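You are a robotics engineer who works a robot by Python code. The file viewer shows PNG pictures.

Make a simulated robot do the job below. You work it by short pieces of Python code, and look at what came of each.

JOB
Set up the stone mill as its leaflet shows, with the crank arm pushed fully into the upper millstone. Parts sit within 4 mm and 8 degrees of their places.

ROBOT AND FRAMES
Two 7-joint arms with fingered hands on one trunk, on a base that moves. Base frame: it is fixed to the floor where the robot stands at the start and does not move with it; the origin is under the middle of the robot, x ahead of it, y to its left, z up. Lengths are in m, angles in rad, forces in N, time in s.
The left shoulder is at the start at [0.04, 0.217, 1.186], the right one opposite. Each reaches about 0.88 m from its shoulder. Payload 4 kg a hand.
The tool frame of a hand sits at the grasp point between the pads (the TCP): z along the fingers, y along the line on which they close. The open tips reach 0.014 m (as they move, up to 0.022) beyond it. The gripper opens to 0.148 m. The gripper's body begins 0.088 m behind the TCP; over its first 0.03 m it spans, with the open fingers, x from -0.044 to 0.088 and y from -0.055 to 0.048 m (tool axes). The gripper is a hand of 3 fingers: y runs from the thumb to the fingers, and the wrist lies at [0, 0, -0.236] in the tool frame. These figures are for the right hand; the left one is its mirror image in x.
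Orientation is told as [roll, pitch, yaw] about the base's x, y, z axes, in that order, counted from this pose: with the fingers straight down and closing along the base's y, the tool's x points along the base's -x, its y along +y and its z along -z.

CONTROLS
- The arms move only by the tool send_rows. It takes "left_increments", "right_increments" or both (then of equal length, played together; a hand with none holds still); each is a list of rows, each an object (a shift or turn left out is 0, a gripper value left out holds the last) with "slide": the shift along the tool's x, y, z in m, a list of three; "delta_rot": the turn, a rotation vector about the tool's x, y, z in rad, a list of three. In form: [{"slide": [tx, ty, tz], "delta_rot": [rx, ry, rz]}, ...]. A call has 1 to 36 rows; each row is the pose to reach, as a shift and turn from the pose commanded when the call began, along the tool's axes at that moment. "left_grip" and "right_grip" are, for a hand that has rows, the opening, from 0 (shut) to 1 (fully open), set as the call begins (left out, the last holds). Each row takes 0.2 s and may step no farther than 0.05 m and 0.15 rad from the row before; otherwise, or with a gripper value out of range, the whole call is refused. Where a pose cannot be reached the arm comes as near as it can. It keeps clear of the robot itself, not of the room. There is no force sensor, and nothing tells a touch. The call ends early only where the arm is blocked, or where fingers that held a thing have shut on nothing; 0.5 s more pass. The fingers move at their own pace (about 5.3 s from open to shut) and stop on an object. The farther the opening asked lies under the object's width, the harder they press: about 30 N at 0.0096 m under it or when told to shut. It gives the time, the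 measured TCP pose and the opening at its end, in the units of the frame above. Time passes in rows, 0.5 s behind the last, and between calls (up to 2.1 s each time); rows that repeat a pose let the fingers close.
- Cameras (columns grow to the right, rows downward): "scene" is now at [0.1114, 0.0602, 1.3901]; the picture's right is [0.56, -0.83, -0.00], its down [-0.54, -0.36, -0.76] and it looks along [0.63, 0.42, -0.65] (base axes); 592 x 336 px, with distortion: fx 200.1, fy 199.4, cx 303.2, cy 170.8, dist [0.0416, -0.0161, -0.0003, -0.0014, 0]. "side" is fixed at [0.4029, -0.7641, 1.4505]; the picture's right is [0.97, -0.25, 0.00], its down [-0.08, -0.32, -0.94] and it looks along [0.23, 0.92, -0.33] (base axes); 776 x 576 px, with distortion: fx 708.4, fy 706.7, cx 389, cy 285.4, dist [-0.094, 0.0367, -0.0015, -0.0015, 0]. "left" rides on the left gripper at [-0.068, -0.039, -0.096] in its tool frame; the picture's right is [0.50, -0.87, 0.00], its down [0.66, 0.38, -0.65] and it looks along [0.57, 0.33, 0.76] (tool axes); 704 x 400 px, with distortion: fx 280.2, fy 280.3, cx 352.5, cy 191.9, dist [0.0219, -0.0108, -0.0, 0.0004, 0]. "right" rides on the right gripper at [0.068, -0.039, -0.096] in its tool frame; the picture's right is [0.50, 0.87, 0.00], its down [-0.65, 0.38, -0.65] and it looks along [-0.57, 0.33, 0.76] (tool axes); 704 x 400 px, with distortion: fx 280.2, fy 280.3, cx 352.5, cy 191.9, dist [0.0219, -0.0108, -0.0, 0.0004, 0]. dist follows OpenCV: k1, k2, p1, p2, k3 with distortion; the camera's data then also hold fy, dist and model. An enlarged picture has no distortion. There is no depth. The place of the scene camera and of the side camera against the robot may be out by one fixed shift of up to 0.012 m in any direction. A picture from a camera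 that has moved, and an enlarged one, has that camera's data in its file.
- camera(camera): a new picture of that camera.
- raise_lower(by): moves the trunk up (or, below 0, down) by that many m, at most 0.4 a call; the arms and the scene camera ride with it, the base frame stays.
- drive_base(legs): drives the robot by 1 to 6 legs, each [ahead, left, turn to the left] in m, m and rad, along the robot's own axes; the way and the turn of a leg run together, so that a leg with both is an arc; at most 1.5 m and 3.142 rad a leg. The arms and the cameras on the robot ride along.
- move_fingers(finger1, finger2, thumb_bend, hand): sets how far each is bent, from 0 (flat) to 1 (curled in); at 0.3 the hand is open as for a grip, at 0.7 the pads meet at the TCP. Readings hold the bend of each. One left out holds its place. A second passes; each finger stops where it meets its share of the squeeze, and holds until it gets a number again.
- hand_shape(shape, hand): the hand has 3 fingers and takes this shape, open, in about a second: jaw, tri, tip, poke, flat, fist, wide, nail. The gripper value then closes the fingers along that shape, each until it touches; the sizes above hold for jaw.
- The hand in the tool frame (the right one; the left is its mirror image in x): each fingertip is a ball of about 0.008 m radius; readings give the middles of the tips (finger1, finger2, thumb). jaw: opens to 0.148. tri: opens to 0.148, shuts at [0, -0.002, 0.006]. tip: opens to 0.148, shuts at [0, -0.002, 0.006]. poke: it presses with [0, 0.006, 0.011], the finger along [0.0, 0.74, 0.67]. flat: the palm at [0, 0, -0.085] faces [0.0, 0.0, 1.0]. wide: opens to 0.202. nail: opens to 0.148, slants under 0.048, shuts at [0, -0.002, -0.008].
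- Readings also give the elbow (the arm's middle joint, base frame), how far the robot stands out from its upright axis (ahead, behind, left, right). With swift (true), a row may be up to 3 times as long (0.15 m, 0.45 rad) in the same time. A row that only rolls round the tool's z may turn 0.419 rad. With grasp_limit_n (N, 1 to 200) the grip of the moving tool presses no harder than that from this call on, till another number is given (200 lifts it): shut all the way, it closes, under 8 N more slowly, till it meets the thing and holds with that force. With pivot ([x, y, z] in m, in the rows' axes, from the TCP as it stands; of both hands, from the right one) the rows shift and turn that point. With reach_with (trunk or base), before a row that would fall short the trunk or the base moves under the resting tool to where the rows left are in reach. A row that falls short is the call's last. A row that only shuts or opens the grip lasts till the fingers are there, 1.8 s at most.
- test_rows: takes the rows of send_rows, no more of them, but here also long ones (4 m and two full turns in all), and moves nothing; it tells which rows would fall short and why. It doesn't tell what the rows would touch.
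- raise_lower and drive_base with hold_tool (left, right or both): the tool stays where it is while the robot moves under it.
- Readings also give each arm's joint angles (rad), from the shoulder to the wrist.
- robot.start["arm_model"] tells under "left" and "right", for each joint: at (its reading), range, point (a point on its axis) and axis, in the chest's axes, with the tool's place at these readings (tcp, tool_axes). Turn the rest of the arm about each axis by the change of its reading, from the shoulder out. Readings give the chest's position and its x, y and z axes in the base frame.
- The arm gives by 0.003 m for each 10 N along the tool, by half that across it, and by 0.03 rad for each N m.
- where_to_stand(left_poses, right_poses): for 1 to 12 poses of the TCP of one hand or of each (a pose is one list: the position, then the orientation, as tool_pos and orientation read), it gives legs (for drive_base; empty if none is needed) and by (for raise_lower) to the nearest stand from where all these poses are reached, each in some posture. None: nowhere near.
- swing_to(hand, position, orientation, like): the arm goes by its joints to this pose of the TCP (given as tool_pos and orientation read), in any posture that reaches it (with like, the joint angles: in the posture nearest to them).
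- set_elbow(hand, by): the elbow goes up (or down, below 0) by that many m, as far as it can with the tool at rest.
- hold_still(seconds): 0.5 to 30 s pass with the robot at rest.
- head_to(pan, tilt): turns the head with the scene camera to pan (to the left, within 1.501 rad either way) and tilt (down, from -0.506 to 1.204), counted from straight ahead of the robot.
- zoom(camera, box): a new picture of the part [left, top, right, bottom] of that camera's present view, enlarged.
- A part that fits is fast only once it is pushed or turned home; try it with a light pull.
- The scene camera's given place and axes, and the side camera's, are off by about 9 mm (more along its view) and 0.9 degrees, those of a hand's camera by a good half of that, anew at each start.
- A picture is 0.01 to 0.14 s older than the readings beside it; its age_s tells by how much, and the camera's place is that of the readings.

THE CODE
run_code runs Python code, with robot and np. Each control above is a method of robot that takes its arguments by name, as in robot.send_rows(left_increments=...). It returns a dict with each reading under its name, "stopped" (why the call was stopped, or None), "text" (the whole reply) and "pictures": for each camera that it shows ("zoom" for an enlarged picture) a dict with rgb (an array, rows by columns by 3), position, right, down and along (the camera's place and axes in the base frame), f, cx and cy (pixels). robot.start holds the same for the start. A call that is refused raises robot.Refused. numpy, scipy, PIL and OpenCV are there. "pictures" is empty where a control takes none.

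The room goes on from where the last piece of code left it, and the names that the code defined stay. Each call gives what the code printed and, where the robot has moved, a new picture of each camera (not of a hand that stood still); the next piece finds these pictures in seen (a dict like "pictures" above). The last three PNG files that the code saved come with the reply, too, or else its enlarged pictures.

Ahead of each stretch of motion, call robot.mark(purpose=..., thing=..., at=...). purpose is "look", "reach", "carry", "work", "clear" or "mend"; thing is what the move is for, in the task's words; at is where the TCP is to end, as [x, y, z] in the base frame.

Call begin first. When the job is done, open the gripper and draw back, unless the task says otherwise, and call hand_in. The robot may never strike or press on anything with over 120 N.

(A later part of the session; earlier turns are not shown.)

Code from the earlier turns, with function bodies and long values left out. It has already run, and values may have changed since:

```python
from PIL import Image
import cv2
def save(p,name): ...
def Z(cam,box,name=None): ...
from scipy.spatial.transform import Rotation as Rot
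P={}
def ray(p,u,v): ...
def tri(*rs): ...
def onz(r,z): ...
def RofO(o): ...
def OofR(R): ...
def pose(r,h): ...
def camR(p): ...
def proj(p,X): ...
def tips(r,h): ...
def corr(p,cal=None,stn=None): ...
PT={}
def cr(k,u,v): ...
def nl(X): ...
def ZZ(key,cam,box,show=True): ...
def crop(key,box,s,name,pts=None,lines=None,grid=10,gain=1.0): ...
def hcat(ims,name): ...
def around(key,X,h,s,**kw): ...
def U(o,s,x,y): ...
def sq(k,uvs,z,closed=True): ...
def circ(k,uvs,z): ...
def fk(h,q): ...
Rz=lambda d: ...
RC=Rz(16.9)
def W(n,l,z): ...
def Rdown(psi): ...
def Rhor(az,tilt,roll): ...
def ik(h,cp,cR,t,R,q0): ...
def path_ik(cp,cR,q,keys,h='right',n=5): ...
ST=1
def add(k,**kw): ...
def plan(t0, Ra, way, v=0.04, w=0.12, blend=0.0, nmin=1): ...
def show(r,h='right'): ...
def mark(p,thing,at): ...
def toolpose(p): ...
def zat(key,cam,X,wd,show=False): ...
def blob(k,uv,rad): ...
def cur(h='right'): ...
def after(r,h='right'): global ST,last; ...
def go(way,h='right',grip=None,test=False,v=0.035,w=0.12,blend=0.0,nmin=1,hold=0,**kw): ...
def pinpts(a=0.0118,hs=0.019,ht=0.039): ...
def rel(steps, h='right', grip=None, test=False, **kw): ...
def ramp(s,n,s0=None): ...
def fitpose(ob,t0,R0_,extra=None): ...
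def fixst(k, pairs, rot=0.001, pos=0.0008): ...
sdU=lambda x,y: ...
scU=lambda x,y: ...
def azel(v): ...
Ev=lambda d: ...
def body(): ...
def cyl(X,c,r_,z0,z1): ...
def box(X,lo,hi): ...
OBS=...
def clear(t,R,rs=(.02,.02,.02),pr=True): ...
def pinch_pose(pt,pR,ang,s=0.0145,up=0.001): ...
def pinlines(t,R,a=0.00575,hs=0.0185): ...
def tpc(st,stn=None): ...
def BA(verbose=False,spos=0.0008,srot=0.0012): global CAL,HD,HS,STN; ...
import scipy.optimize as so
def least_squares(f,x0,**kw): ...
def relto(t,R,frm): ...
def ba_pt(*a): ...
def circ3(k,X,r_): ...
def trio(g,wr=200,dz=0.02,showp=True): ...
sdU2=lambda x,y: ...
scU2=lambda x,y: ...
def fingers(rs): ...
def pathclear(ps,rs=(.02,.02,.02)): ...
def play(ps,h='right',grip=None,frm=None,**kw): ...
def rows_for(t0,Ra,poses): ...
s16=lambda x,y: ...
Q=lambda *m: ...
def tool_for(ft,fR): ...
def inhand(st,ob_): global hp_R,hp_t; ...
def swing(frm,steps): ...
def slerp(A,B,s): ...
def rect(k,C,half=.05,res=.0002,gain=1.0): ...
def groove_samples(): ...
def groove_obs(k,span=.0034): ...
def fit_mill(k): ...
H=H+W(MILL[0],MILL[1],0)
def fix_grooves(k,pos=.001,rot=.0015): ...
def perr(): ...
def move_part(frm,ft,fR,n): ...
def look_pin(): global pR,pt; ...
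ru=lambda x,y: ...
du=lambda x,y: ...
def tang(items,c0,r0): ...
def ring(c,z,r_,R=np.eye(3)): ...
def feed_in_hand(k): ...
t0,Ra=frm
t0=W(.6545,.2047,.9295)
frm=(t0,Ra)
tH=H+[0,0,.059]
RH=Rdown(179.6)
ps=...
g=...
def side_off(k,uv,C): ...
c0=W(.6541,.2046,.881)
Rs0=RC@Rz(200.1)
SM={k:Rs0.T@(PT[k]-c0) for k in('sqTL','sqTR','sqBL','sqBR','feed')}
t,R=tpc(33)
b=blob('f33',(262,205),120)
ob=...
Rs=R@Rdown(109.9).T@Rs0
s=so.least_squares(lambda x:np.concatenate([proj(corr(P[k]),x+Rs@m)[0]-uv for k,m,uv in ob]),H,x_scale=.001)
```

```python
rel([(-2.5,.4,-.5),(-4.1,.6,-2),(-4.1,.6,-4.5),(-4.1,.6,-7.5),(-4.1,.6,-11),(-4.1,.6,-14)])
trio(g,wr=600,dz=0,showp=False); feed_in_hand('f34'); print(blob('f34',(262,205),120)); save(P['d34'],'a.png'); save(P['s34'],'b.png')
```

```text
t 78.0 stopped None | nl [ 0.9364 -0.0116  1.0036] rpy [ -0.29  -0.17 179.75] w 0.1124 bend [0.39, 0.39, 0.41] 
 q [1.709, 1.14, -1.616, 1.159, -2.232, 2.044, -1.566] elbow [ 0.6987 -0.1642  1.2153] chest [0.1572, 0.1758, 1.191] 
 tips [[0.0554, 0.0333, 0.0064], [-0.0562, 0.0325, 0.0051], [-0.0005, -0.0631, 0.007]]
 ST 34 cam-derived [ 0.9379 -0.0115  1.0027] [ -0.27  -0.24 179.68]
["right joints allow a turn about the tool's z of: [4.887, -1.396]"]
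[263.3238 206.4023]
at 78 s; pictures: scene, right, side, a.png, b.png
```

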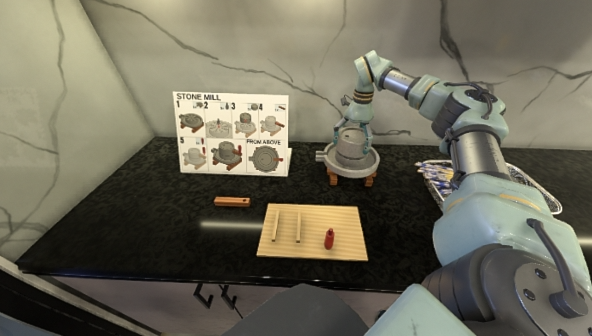

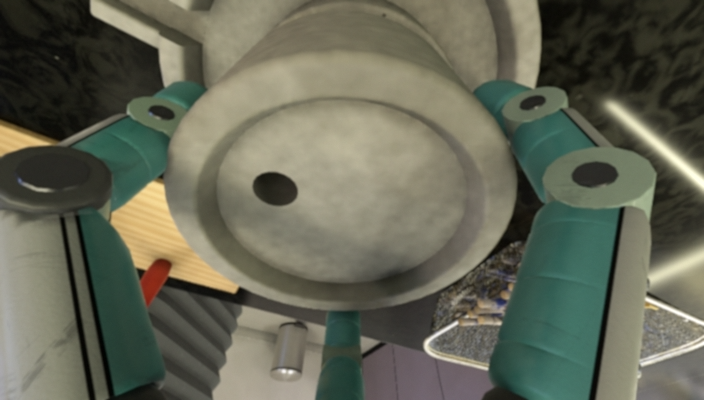

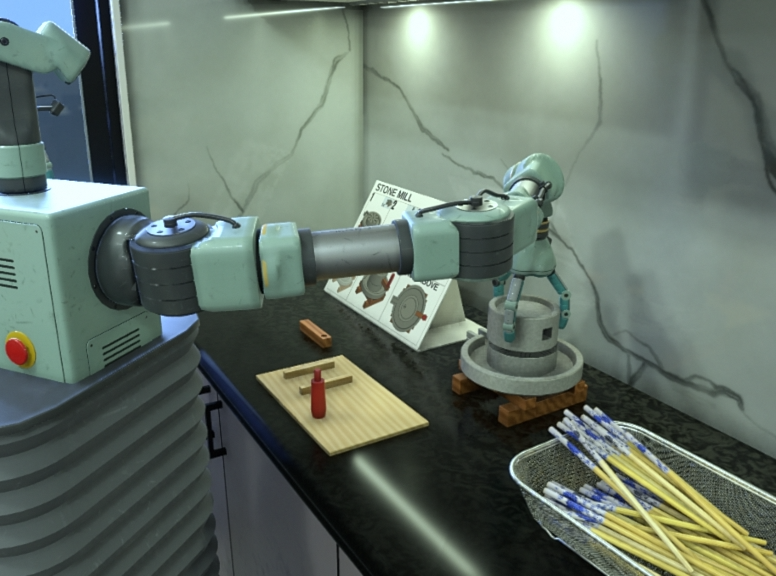

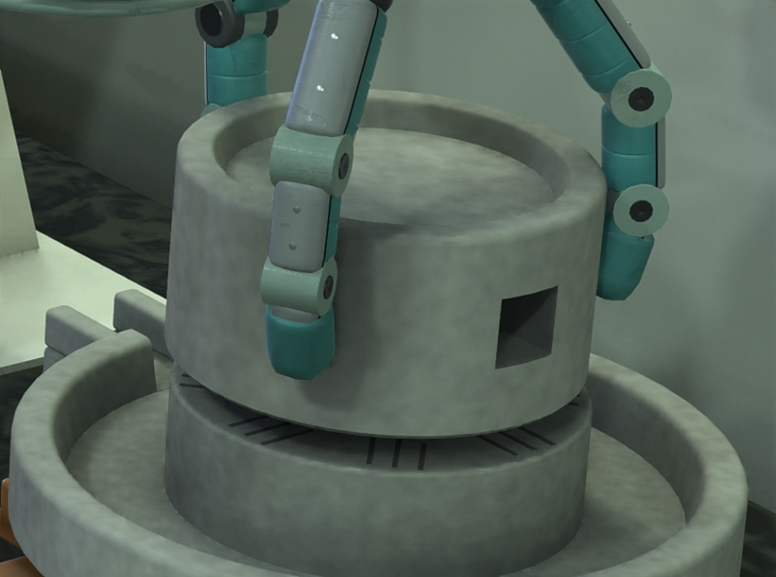

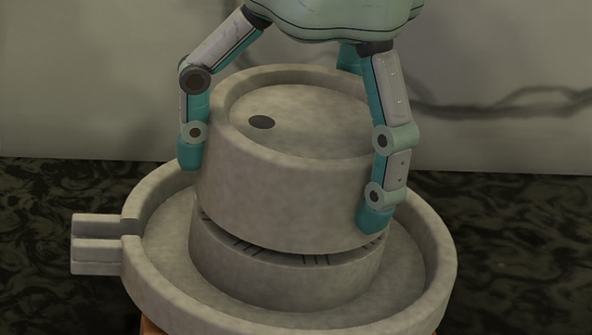

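```python
print([np.round(side_off('d34',uv,H),2) for uv in((165.5,335),(589,375))])
rel([(.8,-.4,-2.5),(1,-.5,-5.5),(1,-.5,-8.5),(1,-.5,-10.8)])
trio(g,wr=600,dz=0,showp=False); feed_in_hand('f35'); print(blob('f35',(262,205),120)); save(P['d35'],'a.png'); save(P['s35'],'b.png')
```

```text
[array([61.74, 50.  ]), array([-58.18,  44.  ])]
t 79.2 stopped None | nl [ 0.9366 -0.0116  0.9931] rpy [ -0.29  -0.17 179.75] w 0.1124 bend [0.39, 0.39, 0.41] 
 q [1.684, 1.143, -1.607, 1.161, -2.222, 2.018, -1.553] elbow [ 0.6966 -0.1626  1.2098] chest [0.1574, 0.1758, 1.191] 
 tips [[0.0554, 0.0333, 0.0064], [-0.0562, 0.0325, 0.0051], [-0.0005, -0.0631, 0.007]]
 ST 35 cam-derived [ 0.9382 -0.0113  0.9931] [ -0.31  -0.12 179.71]
["right joints allow a turn about the tool's z of: [4.887, -1.396]"]
[263.8401 206.5072]
at 79 s; pictures: scene, right, side, a.png, b.png
```

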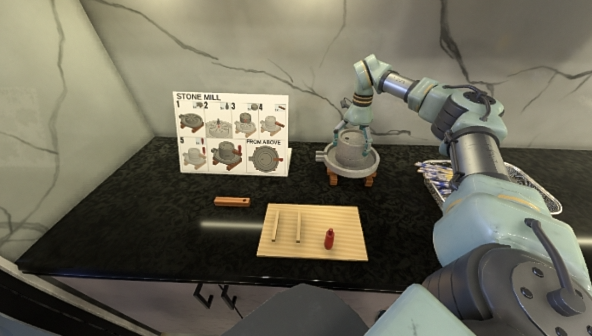

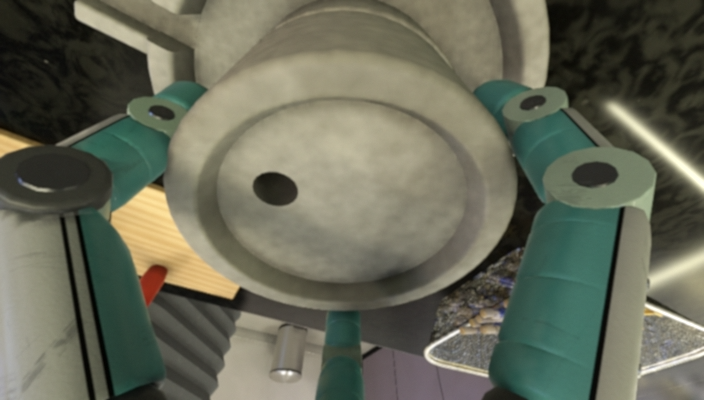

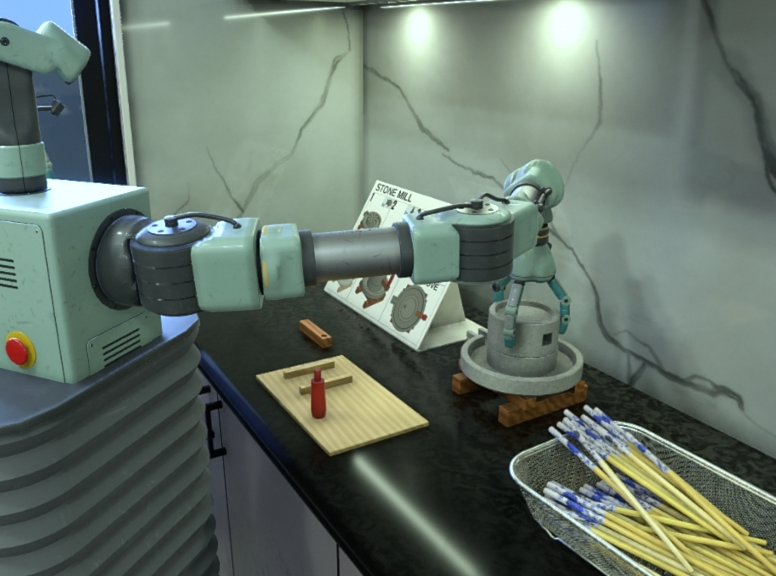

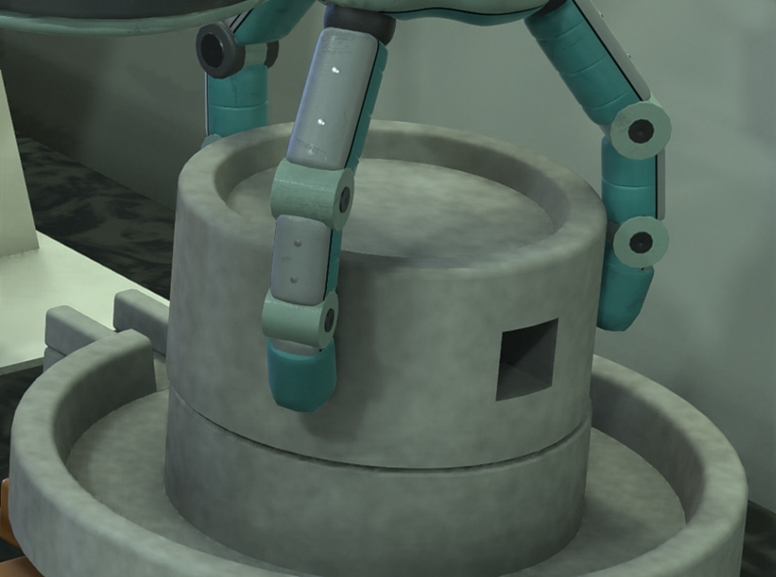

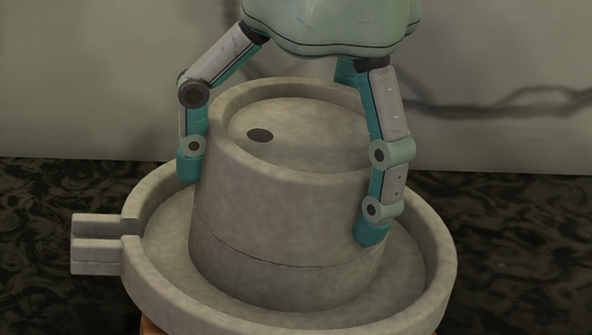

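```python
gc=W(.743,.40,.87); zat('d35c','side',gc,129,1); zat('s35c','scene',gc,98,1)
mark('clear','upper millstone',H+[0,0,.09])
rel([(0,0,0)],grip=0.93)
```

```text
t 81.3 stopped None | nl [ 0.9363 -0.0118  0.9928] rpy [ -0.29  -0.06 179.75] w 0.1386 bend [0.33, 0.33, 0.33] 
 q [1.679, 1.138, -1.607, 1.147, -2.217, 2.011, -1.559] elbow [ 0.6977 -0.1672  1.2099] chest [0.1543, 0.1769, 1.1913] 
 tips [[0.067, 0.0398, 0.0062], [-0.0659, 0.0391, 0.0066], [-0.0003, -0.0765, 0.0054]]
 ST 36 cam-derived [ 0.9379 -0.0117  0.9928] [ -0.32  -0.06 179.68]
["right joints allow a turn about the tool's z of: [4.887, -1.396]"]
at 81 s; pictures: scene, right, side, d35c.png, s35c.png
```

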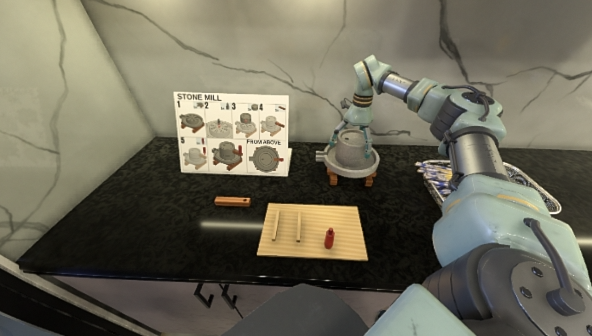

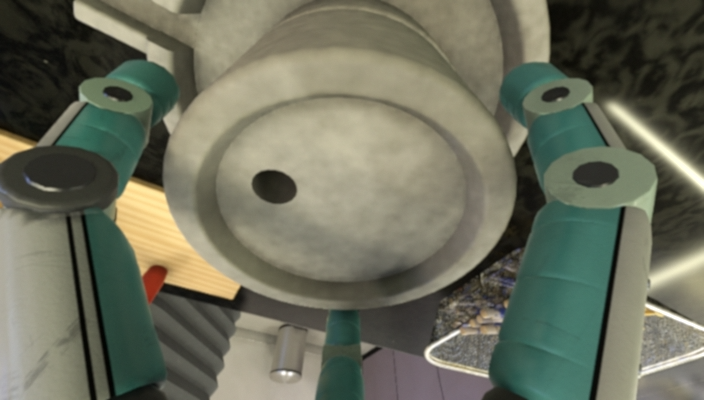

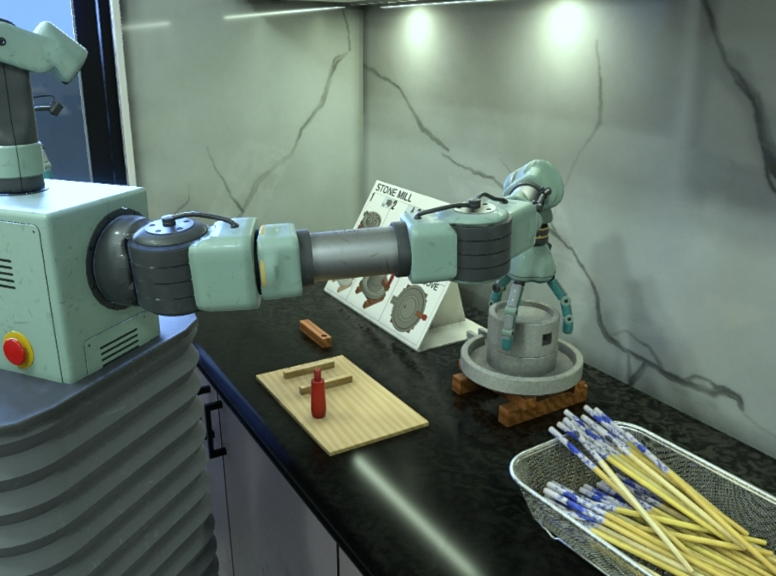

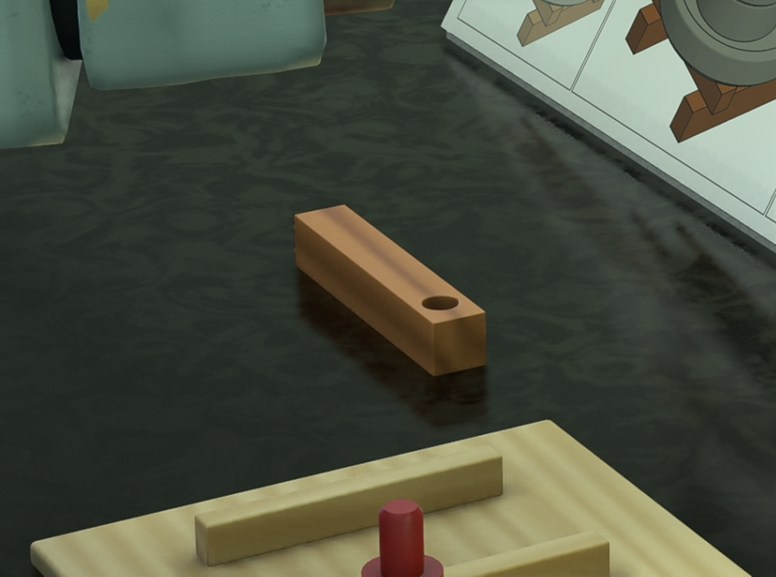

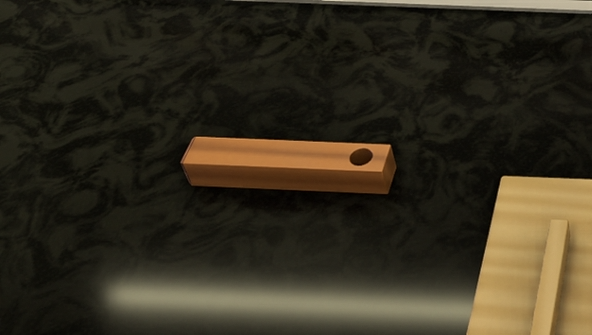

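```python
fixst('s35c',[('s35c',PT['armhole'],(361,157))])
# crank frame: origin at the outer end's centre, x toward the tenon end, z up, y to the near side
def fit_crank(ob_,t0,R0_,dims=None):
    def f(x):
        R=Rot.from_rotvec(x[3:6]).as_matrix()@R0_; D=x[6:9]
        return np.concatenate([proj(corr(P[k]),x[:3]+R@(np.array(m)*D))[0]-uv for k,m,uv in ob_])
    s=so.least_squares(f,np.r_[t0,0,0,0,.1155,.0094,.0094],x_scale=.001); print(s.fun.round(1)); return s.x[:3],Rot.from_rotvec(s.x[3:6]).as_matrix()@R0_,s.x[6:]
ob=[('d35c',(0,1,1),(434,323)),('d35c',(0,-1,1),(486,312)),('d35c',(0,1,-1),(435,376)),('d35c',(0,-1,-1),(486,365)),('d35c',(1,1,1),(294,214)),('d35c',(1,-1,1),(345,204.5)),('d35c',(1,1,-1),(296,264)),
('s35c',(0,1,1),(383.5,171)),('s35c',(0,-1,1),(391,144.5)),('s35c',(0,1,-1),(389,194)),('s35c',(1,1,1),(181,163)),('s35c',(1,-1,1),(194,136.5)),('s35c',(1,1,-1),(191,185.5))]
ct,cRk,CD=fit_crank(ob,W(.743,.343,.87),RC@Rz(90)); print(nl(ct),azel(cRk[:,0]),azel(cRk[:,1]),CD,cRk.T@(PT['armhole']-ct))
del OBS['stone'],OBS['pin']; OBS['upper']=lambda X:cyl(X,nl(H)[:2],.06,.959,1.0195)
OBS['battens']=lambda X:box(X,(.59,.15,.86),(.72,.26,.882))
def leaf(X):
    u=np.array([.149,0,.26]);u/=np.linalg.norm(u); Y=X-[.887,0,.864]; return box(np.c_[Y@u,Y[:,1],Y@np.array([u[2],0,-u[0]])],(0,.228,0),(.3,.65,.01))
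OBS['leaflet']=leaf
RK=Rdown(90); tK=np.r_[(ct+cRk[:,0]*.030)[:2],.8787]+RK[:,1]*.0058; print(nl(tK))
frm=cur(); t0,Ra=frm
ps=plan(t0,Ra,[(t0+[0,0,.062],Rdown(178)),(W(.89,.06,1.06),Rdown(160))],v=.03,blend=.6); pathclear(ps,(.077,)*3)
play(ps,frm=frm)
mark('reach','crank arm',tK)
frm=cur(); ps=plan(*frm,[(W(.78,.25,1.03),Rdown(112)),(tK+[0,0,.07],RK),(tK+[0,0,.032],RK)],v=.028,blend=1.2); pathclear(ps,(.077,)*3)
if play(ps,frm=frm,grip=0.34): g=tK+cRk[:,0]*.02-[0,0,.008]; trio(g,wr=300)
```

```text
('scene', 35) shift nl mm [-0.0144  0.0319  0.0012] res [-0.  0.]
[-0.1 -0.2  0.   0.1 -0.3  0.   0.6 -0.   0.5 -0.1 -0.6 -0.1 -0.2  0.3 -0.7  0.3  0.7  0.2 -0.1 -0.3  0.1 -0.1  0.2  0.2 -0.2 -0.2]
[0.7432 0.3429 0.8695] [89.7 -0.2] [179.6   0.6] [0.1142 0.0098 0.0097] [0.0148 0.0003 0.0099]
[0.7376 0.3729 0.8787]
{'lower': ((33.6, 14), 0), 'upper': ((2.3, 17), 0)}
t 83.2 stopped None | nl [0.89   0.0597 1.0604] rpy [  0.23   0.06 160.43] w 0.1386 bend [0.33, 0.33, 0.33] 
 q [1.78, 1.073, -1.541, 1.351, -2.339, 2.262, -1.096] elbow [ 0.7056 -0.1458  1.2348] chest [0.1537, 0.1752, 1.1902] 
 tips [[0.067, 0.0398, 0.0062], [-0.0659, 0.0391, 0.0066], [-0.0003, -0.0765, 0.0054]]
 ST 37 cam-derived [0.8906 0.0593 1.06  ] [  0.17   0.14 160.34]
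["right joints allow a turn about the tool's z of: [4.363, -1.92]"]
{'counter': ((36.3, 14), 16), 'board': ((36.1, 16), 16), 'upper': ((19.1, 16), 2)}
t 87.8 stopped None | nl [0.7371 0.3744 0.9115] rpy [ 0.29  0.   90.19] w 0.0496 bend [0.56, 0.57, 0.57] 
 q [1.358, 0.405, -1.311, 1.328, -2.508, 2.08, 0.841] elbow [0.7009 0.0954 1.1223] chest [0.1528, 0.1773, 1.1891] 
 tips [[0.0284, 0.017, 0.0057], [-0.0282, 0.0156, 0.0051], [-0.0002, -0.033, 0.0059]]
 ST 38 cam-derived [0.7378 0.3729 0.9132] [ 0.3   0.05 90.22]
["right joints allow a turn about the tool's z of: [2.269, -4.014]"]
at 88 s; pictures: scene, right, side, r38.png, d38.png, s38.png
```

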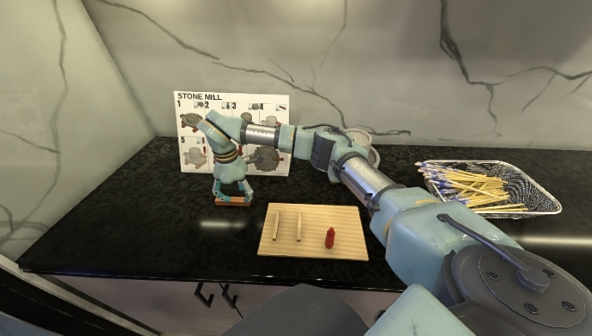

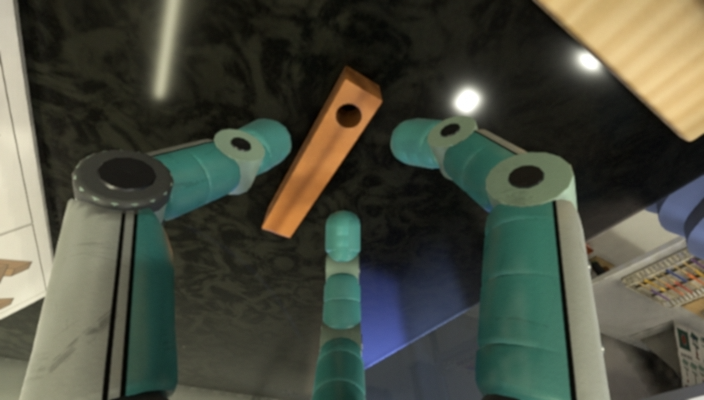

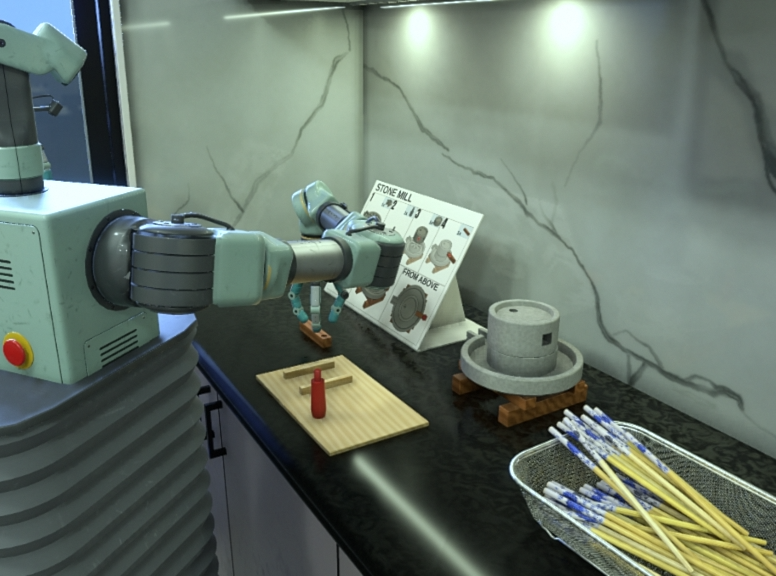

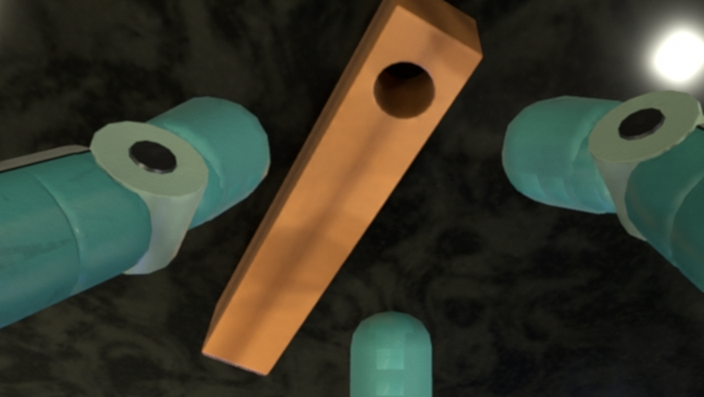

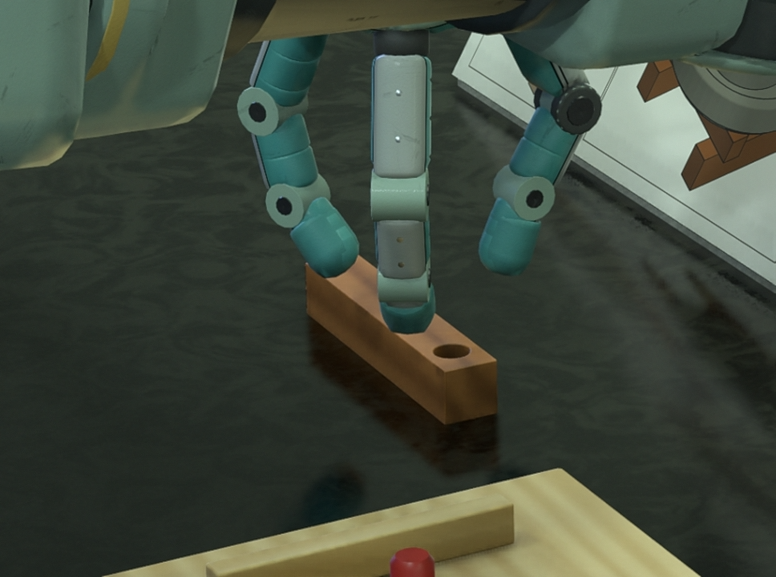

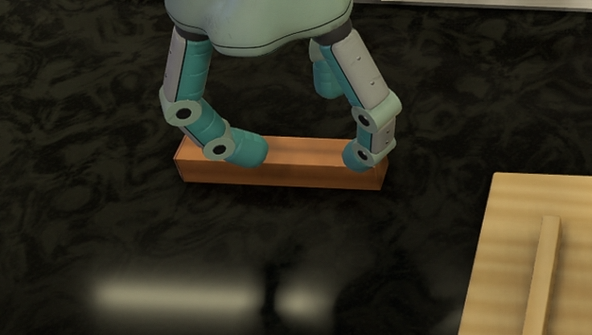

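```python
zat('d38m','side',H+W(0,-.06,.03),129,0)
K=lambda *m: ct+cRk@(np.array(m)*CD)
fixst('r38',[('r38',PT['armhole'],(404,90)),('r38',K(0,1,1),(482.5,56)),('r38',K(1,1,1),(267,376)),('r38',K(1,-1,1),(201,352))])
frm=tpc(38); print(nl(frm[0])); RK=Rdown(89.8); tK=np.r_[(ct+cRk[:,0]*.030)[:2],.8790]+RK[:,1]*.0056
play(plan(*frm,[(tK,RK)],v=.013),frm=frm,grasp_limit_n=15)
trio(g,wr=330,showp=False); save(P['r39'],'a.png'); save(P['d39'],'b.png')
around('d38m',H+W(0,-.059,.03),60,7,gain=1.4).save('c.png')
```

```text
('right', 38) shift nl mm [ 0.4059  0.0143 -0.0612] res [ 1.5  2.9  0.6 -1.5 -3.5 -1.7  0.5 -0.1]
[0.7383 0.3729 0.9131]
t 89.4 stopped None | nl [0.7353 0.3732 0.8781] rpy [-0.11  0.11 89.73] w 0.0496 bend [0.56, 0.57, 0.57] 
 q [1.314, 0.401, -1.351, 1.319, -2.487, 1.986, 0.902] elbow [0.6986 0.0937 1.1071] chest [0.1527, 0.1773, 1.189] 
 tips [[0.0284, 0.017, 0.0057], [-0.0282, 0.0156, 0.0051], [-0.0002, -0.033, 0.0059]]
 ST 39 cam-derived [0.7359 0.3726 0.8764] [-0.12  0.15 89.65]
["right joints allow a turn about the tool's z of: [2.269, -4.014]"]
d38m origin 320 227 scale 7
at 89 s; pictures: scene, right, side, a.png, b.png, c.png
```

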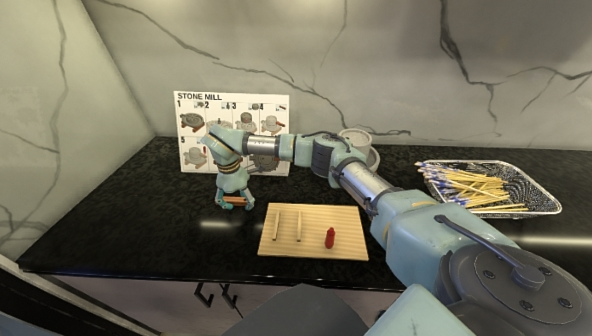

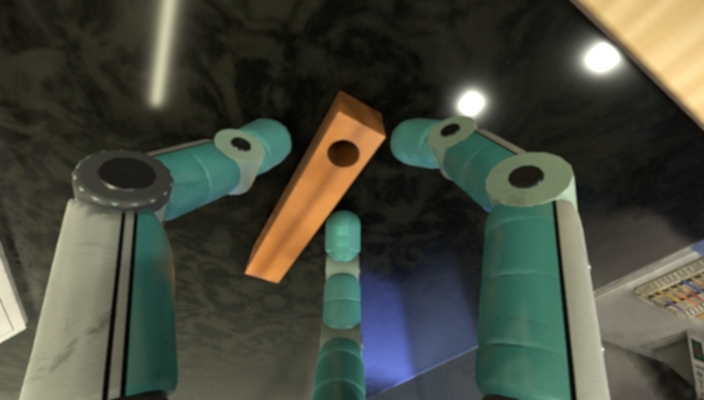

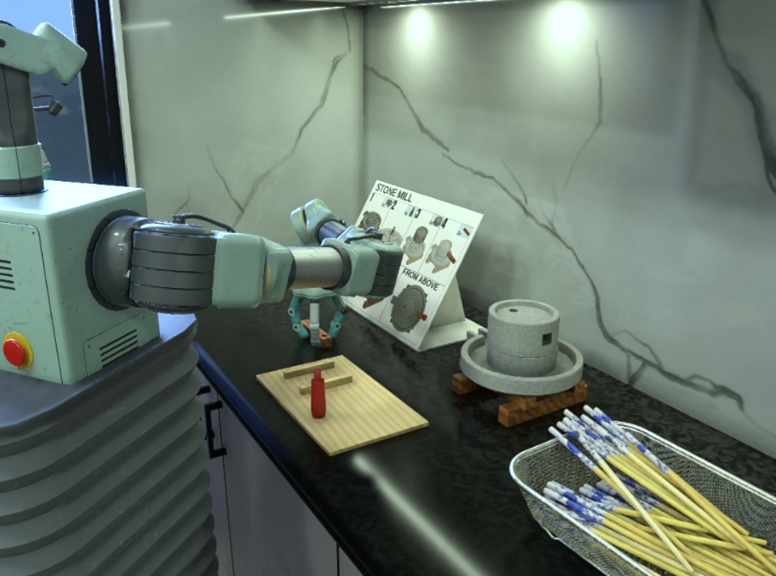

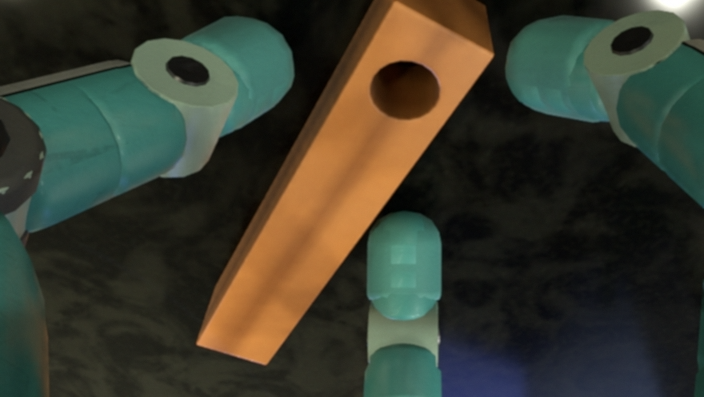

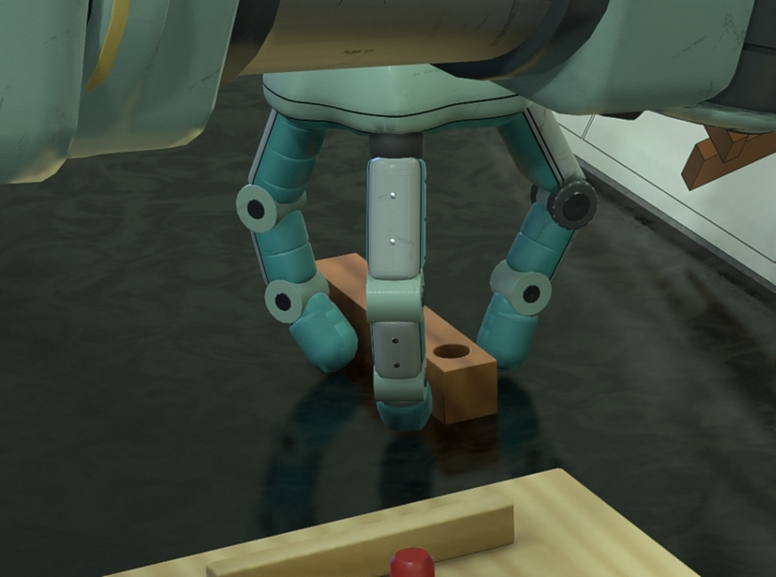

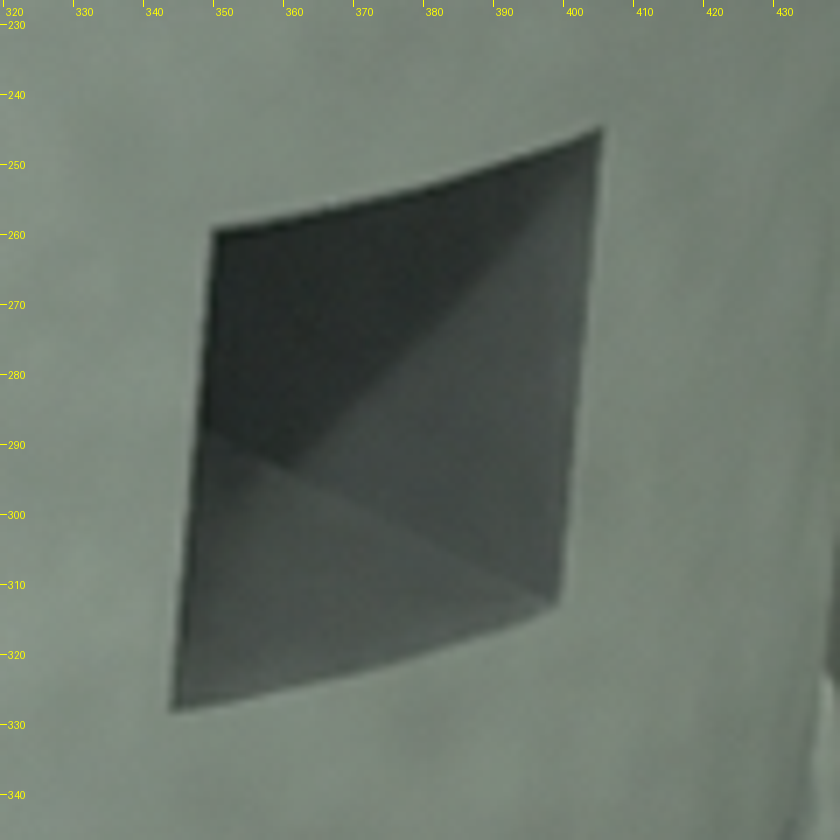

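```python
rel([(1.6,0,1.6)]*4,grip=0)
trio(g,wr=400,showp=False); save(P['r40'],'a.png'); save(P['d40'],'b.png')
```

```text
t 90.8 stopped None | nl [0.7364 0.3737 0.8782] rpy [-0.11  0.11 89.73] w 0.0258 bend [0.63, 0.65, 0.62] 
 q [1.318, 0.401, -1.351, 1.314, -2.485, 1.986, 0.897] elbow [0.6973 0.0901 1.1098] chest [0.1528, 0.1774, 1.189] 
 tips [[0.0178, 0.0105, 0.0061], [-0.015, 0.0085, 0.0056], [0.0002, -0.0241, 0.0065]]
 ST 40 cam-derived [0.7376 0.3719 0.879 ] [-0.12  0.22 89.74]
["right joints allow a turn about the tool's z of: [2.269, -4.014]"]
at 91 s; pictures: scene, right, side, a.png, b.png
```

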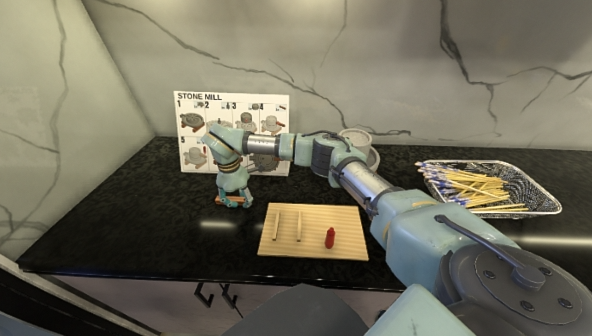

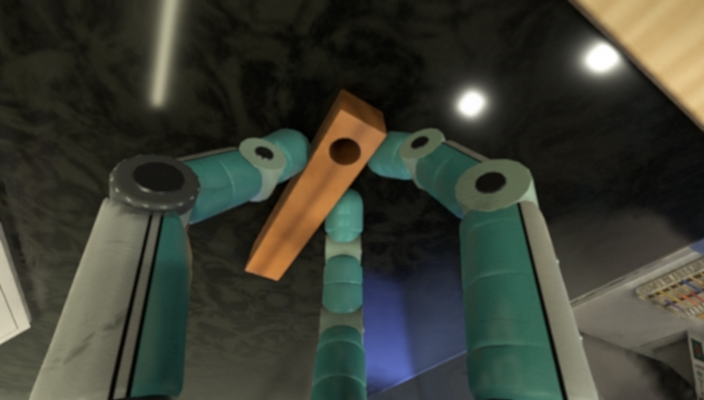

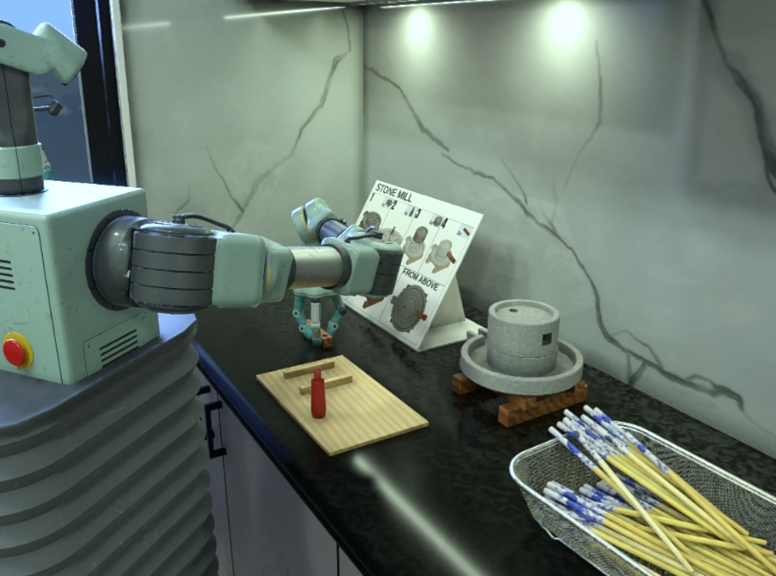

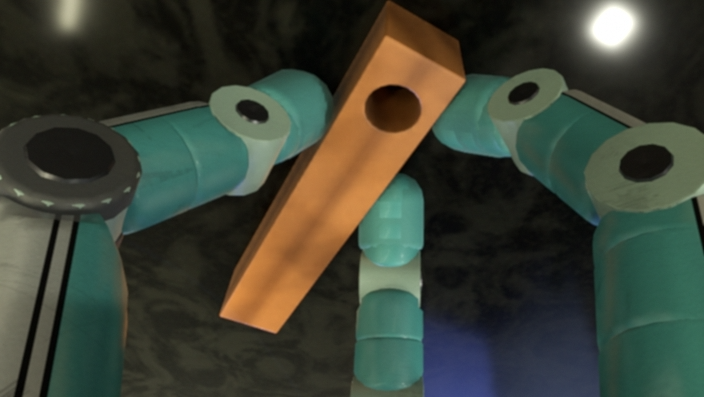

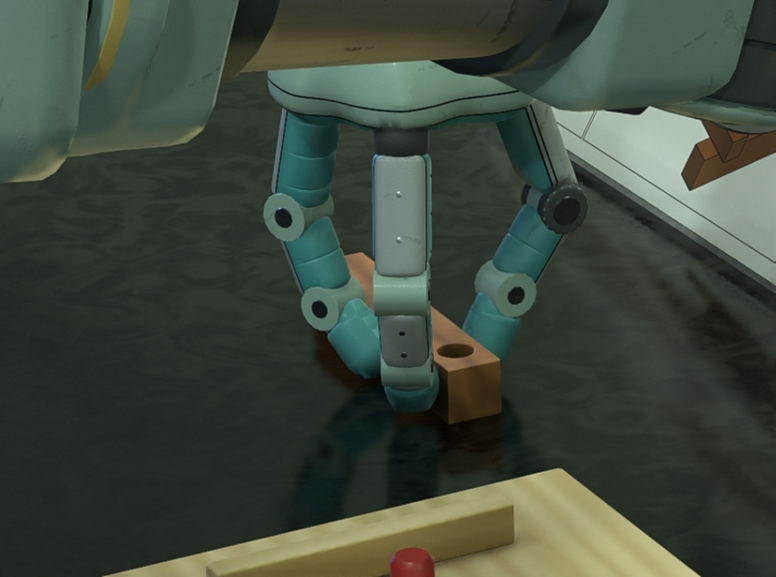

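```python
su=lambda x,y:U((320,227),7,x,y)
SQ={'sqTL':su(212,229),'sqTR':su(605,125),'sqBL':su(168,715),'sqBR':su(559,604)}
def stone_pts(x,hw=.0102,hh=.0101):
    R=RC@Rz(x[3]); xx=np.sqrt(.06**2-hw**2)-.0003; c=H+W(*x[:3])
    return {k:c+R@np.array([xx,sy*hw,.03+sz*hh]) for k,sy,sz in(('sqTL',-1,1),('sqTR',1,1),('sqBL',-1,-1),('sqBR',1,-1))},c,R
s=so.least_squares(lambda x:np.r_[np.concatenate([proj(corr(P['d38m']),stone_pts(x[:4],x[4],x[5])[0][k])[0]-uv for k,uv in SQ.items()]),(x[:3]-[-.0012,.0007,0])/.001],[0,0,0,-90,.01,.01],x_scale=[.001,.001,.001,1,.001,.001]); print(s.x*[1000,1000,1000,1,1000,1000],s.fun.round(1))
SP,Sc,SR=stone_pts(s.x[:4],*s.x[4:]); mouth=np.mean(list(SP.values()),0); print(nl(mouth))
frm=(W(.7374,.3728,.8785),Rdown(89.75)); t0,Ra=frm
hp_t=Ra.T@(ct+W(.0012,0,0)-t0); hp_R=Ra.T@RC@Rz(89.9)
kR=SR@Rz(180); t1,R1=tool_for(mouth-kR[:,0]*(.115+.008),kR); print(nl(t1))
ps=plan(t0,Ra,[(t0+[0,0,.06],Ra),(W(.76,.25,1.0),Ra),(W(.80,-.04,1.01),R1),(W(.86,-.175,1.005),R1),(t1+W(0,-.012,0),R1),(t1,R1)],v=.03,blend=1.0); print(len(ps)); pathclear(ps,(.022,)*3)
print(min(OBS['upper'](np.array([nl(t+R@(hp_t+hp_R[:,0]*s_)) for s_ in(0,.04,.08,.115)])).min() for t,R in ps[:-1]))
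mark('carry','crank arm',t1)
if play(ps,frm=frm): g=mouth+W(0,-.02,0); trio(g,wr=330,dz=0)
```

```text
[ -1.3325   0.8646   0.0529 -89.7537  10.4301  10.3398] [-0.2  0.  -0.1 -0.   0.1 -0.2  0.2  0.2 -0.1  0.2  0.1]
[ 0.9386 -0.0711  0.9892]
[ 0.932  -0.1642  0.9982]
26
{'counter': ((12.7, 15), 0), 'sticks': ((25.7, 16), 23), 'upper': ((31.7, 28), 17)}
0.012362445201302696
t 97.3 stopped None | nl [ 0.9284 -0.1659  0.9957] rpy [ 0.    0.   89.73] w 0.0245 bend [0.71, 0.71, 0.62] 
 q [1.536, 1.368, -1.353, 1.086, -2.407, 2.143, -0.363] elbow [ 0.6584 -0.2366  1.1922] chest [0.1541, 0.1741, 1.1887] 
 tips [[0.0055, 0.0072, 0.0025], [-0.0057, 0.0082, 0.0025], [0.0002, -0.0228, 0.0062]]
 ST 41 cam-derived [ 0.9294 -0.1644  0.997 ] [-0.09  0.04 89.73]
["right joints allow a turn about the tool's z of: [3.491, -2.618]"]
at 97 s; pictures: scene, right, side, r41.png, d41.png, s41.png
```

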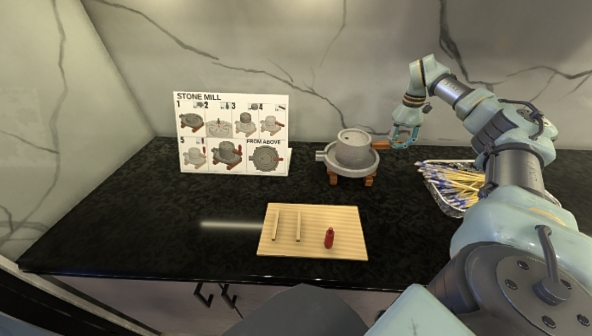

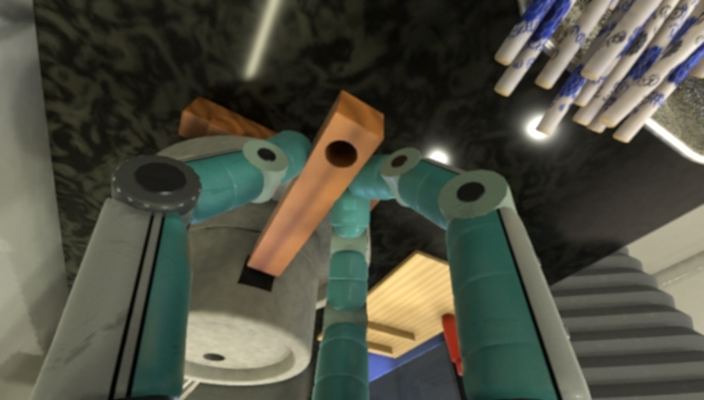

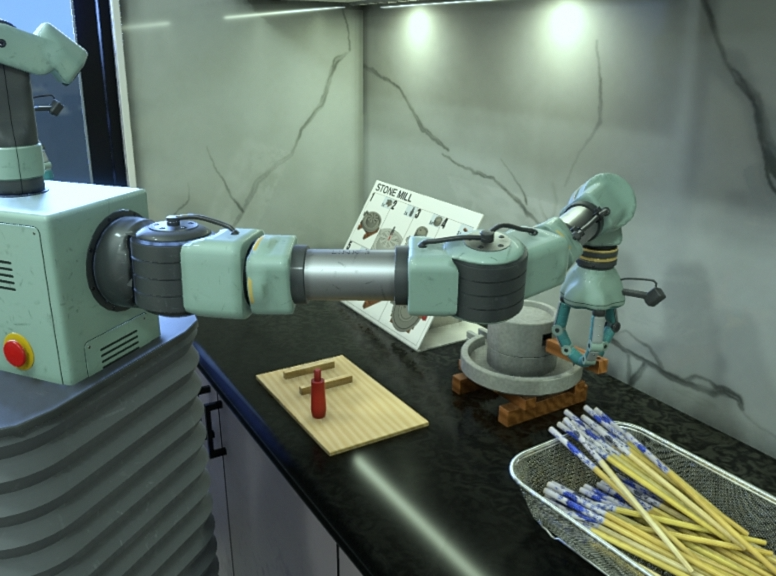

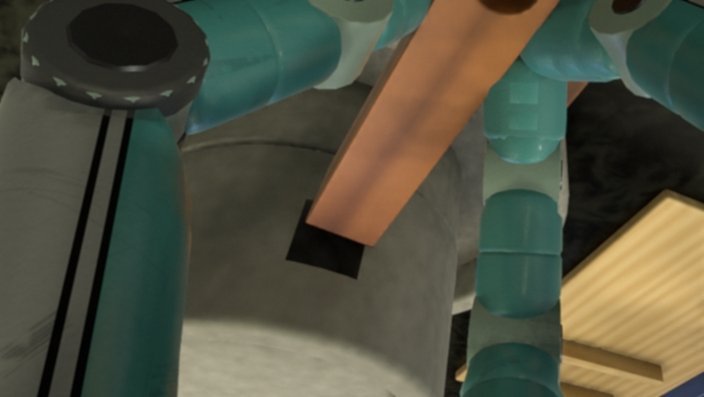

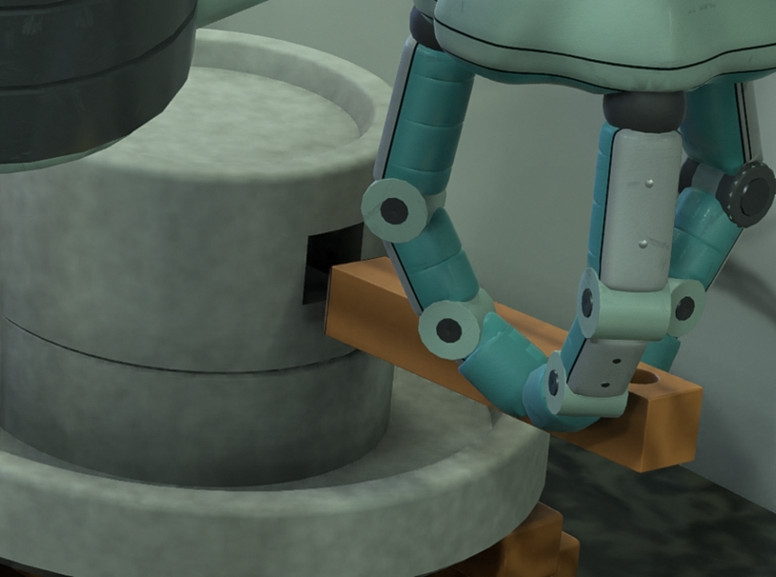

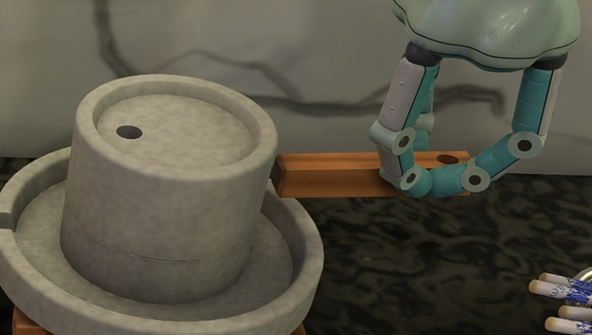

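```python
def look_crank():
    k=ST; t,R=tpc(k); c=t+R@hp_t
    zat(f'r{k}t','right',mouth,120,0); zat(f'r{k}e','right',c+R@hp_R[:,0]*.008+[0,0,.004],160,0); zat(f'd{k}','side',mouth+W(0,-.02,0),129,0); zat(f's{k}','scene',mouth+W(0,-.02,0),98,0)
    hcat([crop(f'r{k}t',(200,40,560,360),2,None,grid=20,gain=1.5),crop(f'r{k}e',(150,20,560,390),2,None,grid=20,gain=1.3)],'a.png')
    hcat([crop(f'd{k}',(290,210,410,345),5,None,gain=1.6),around(f'd{k}',c,65,5,gain=1.5)],'b.png')
    crop(f's{k}',(250,130,490,215),6,'c.png',gain=1.6)
look_crank()
```

```text
d41 origin 602 371 scale 5
at 97 s; pictures: a.png, b.png, c.png
```

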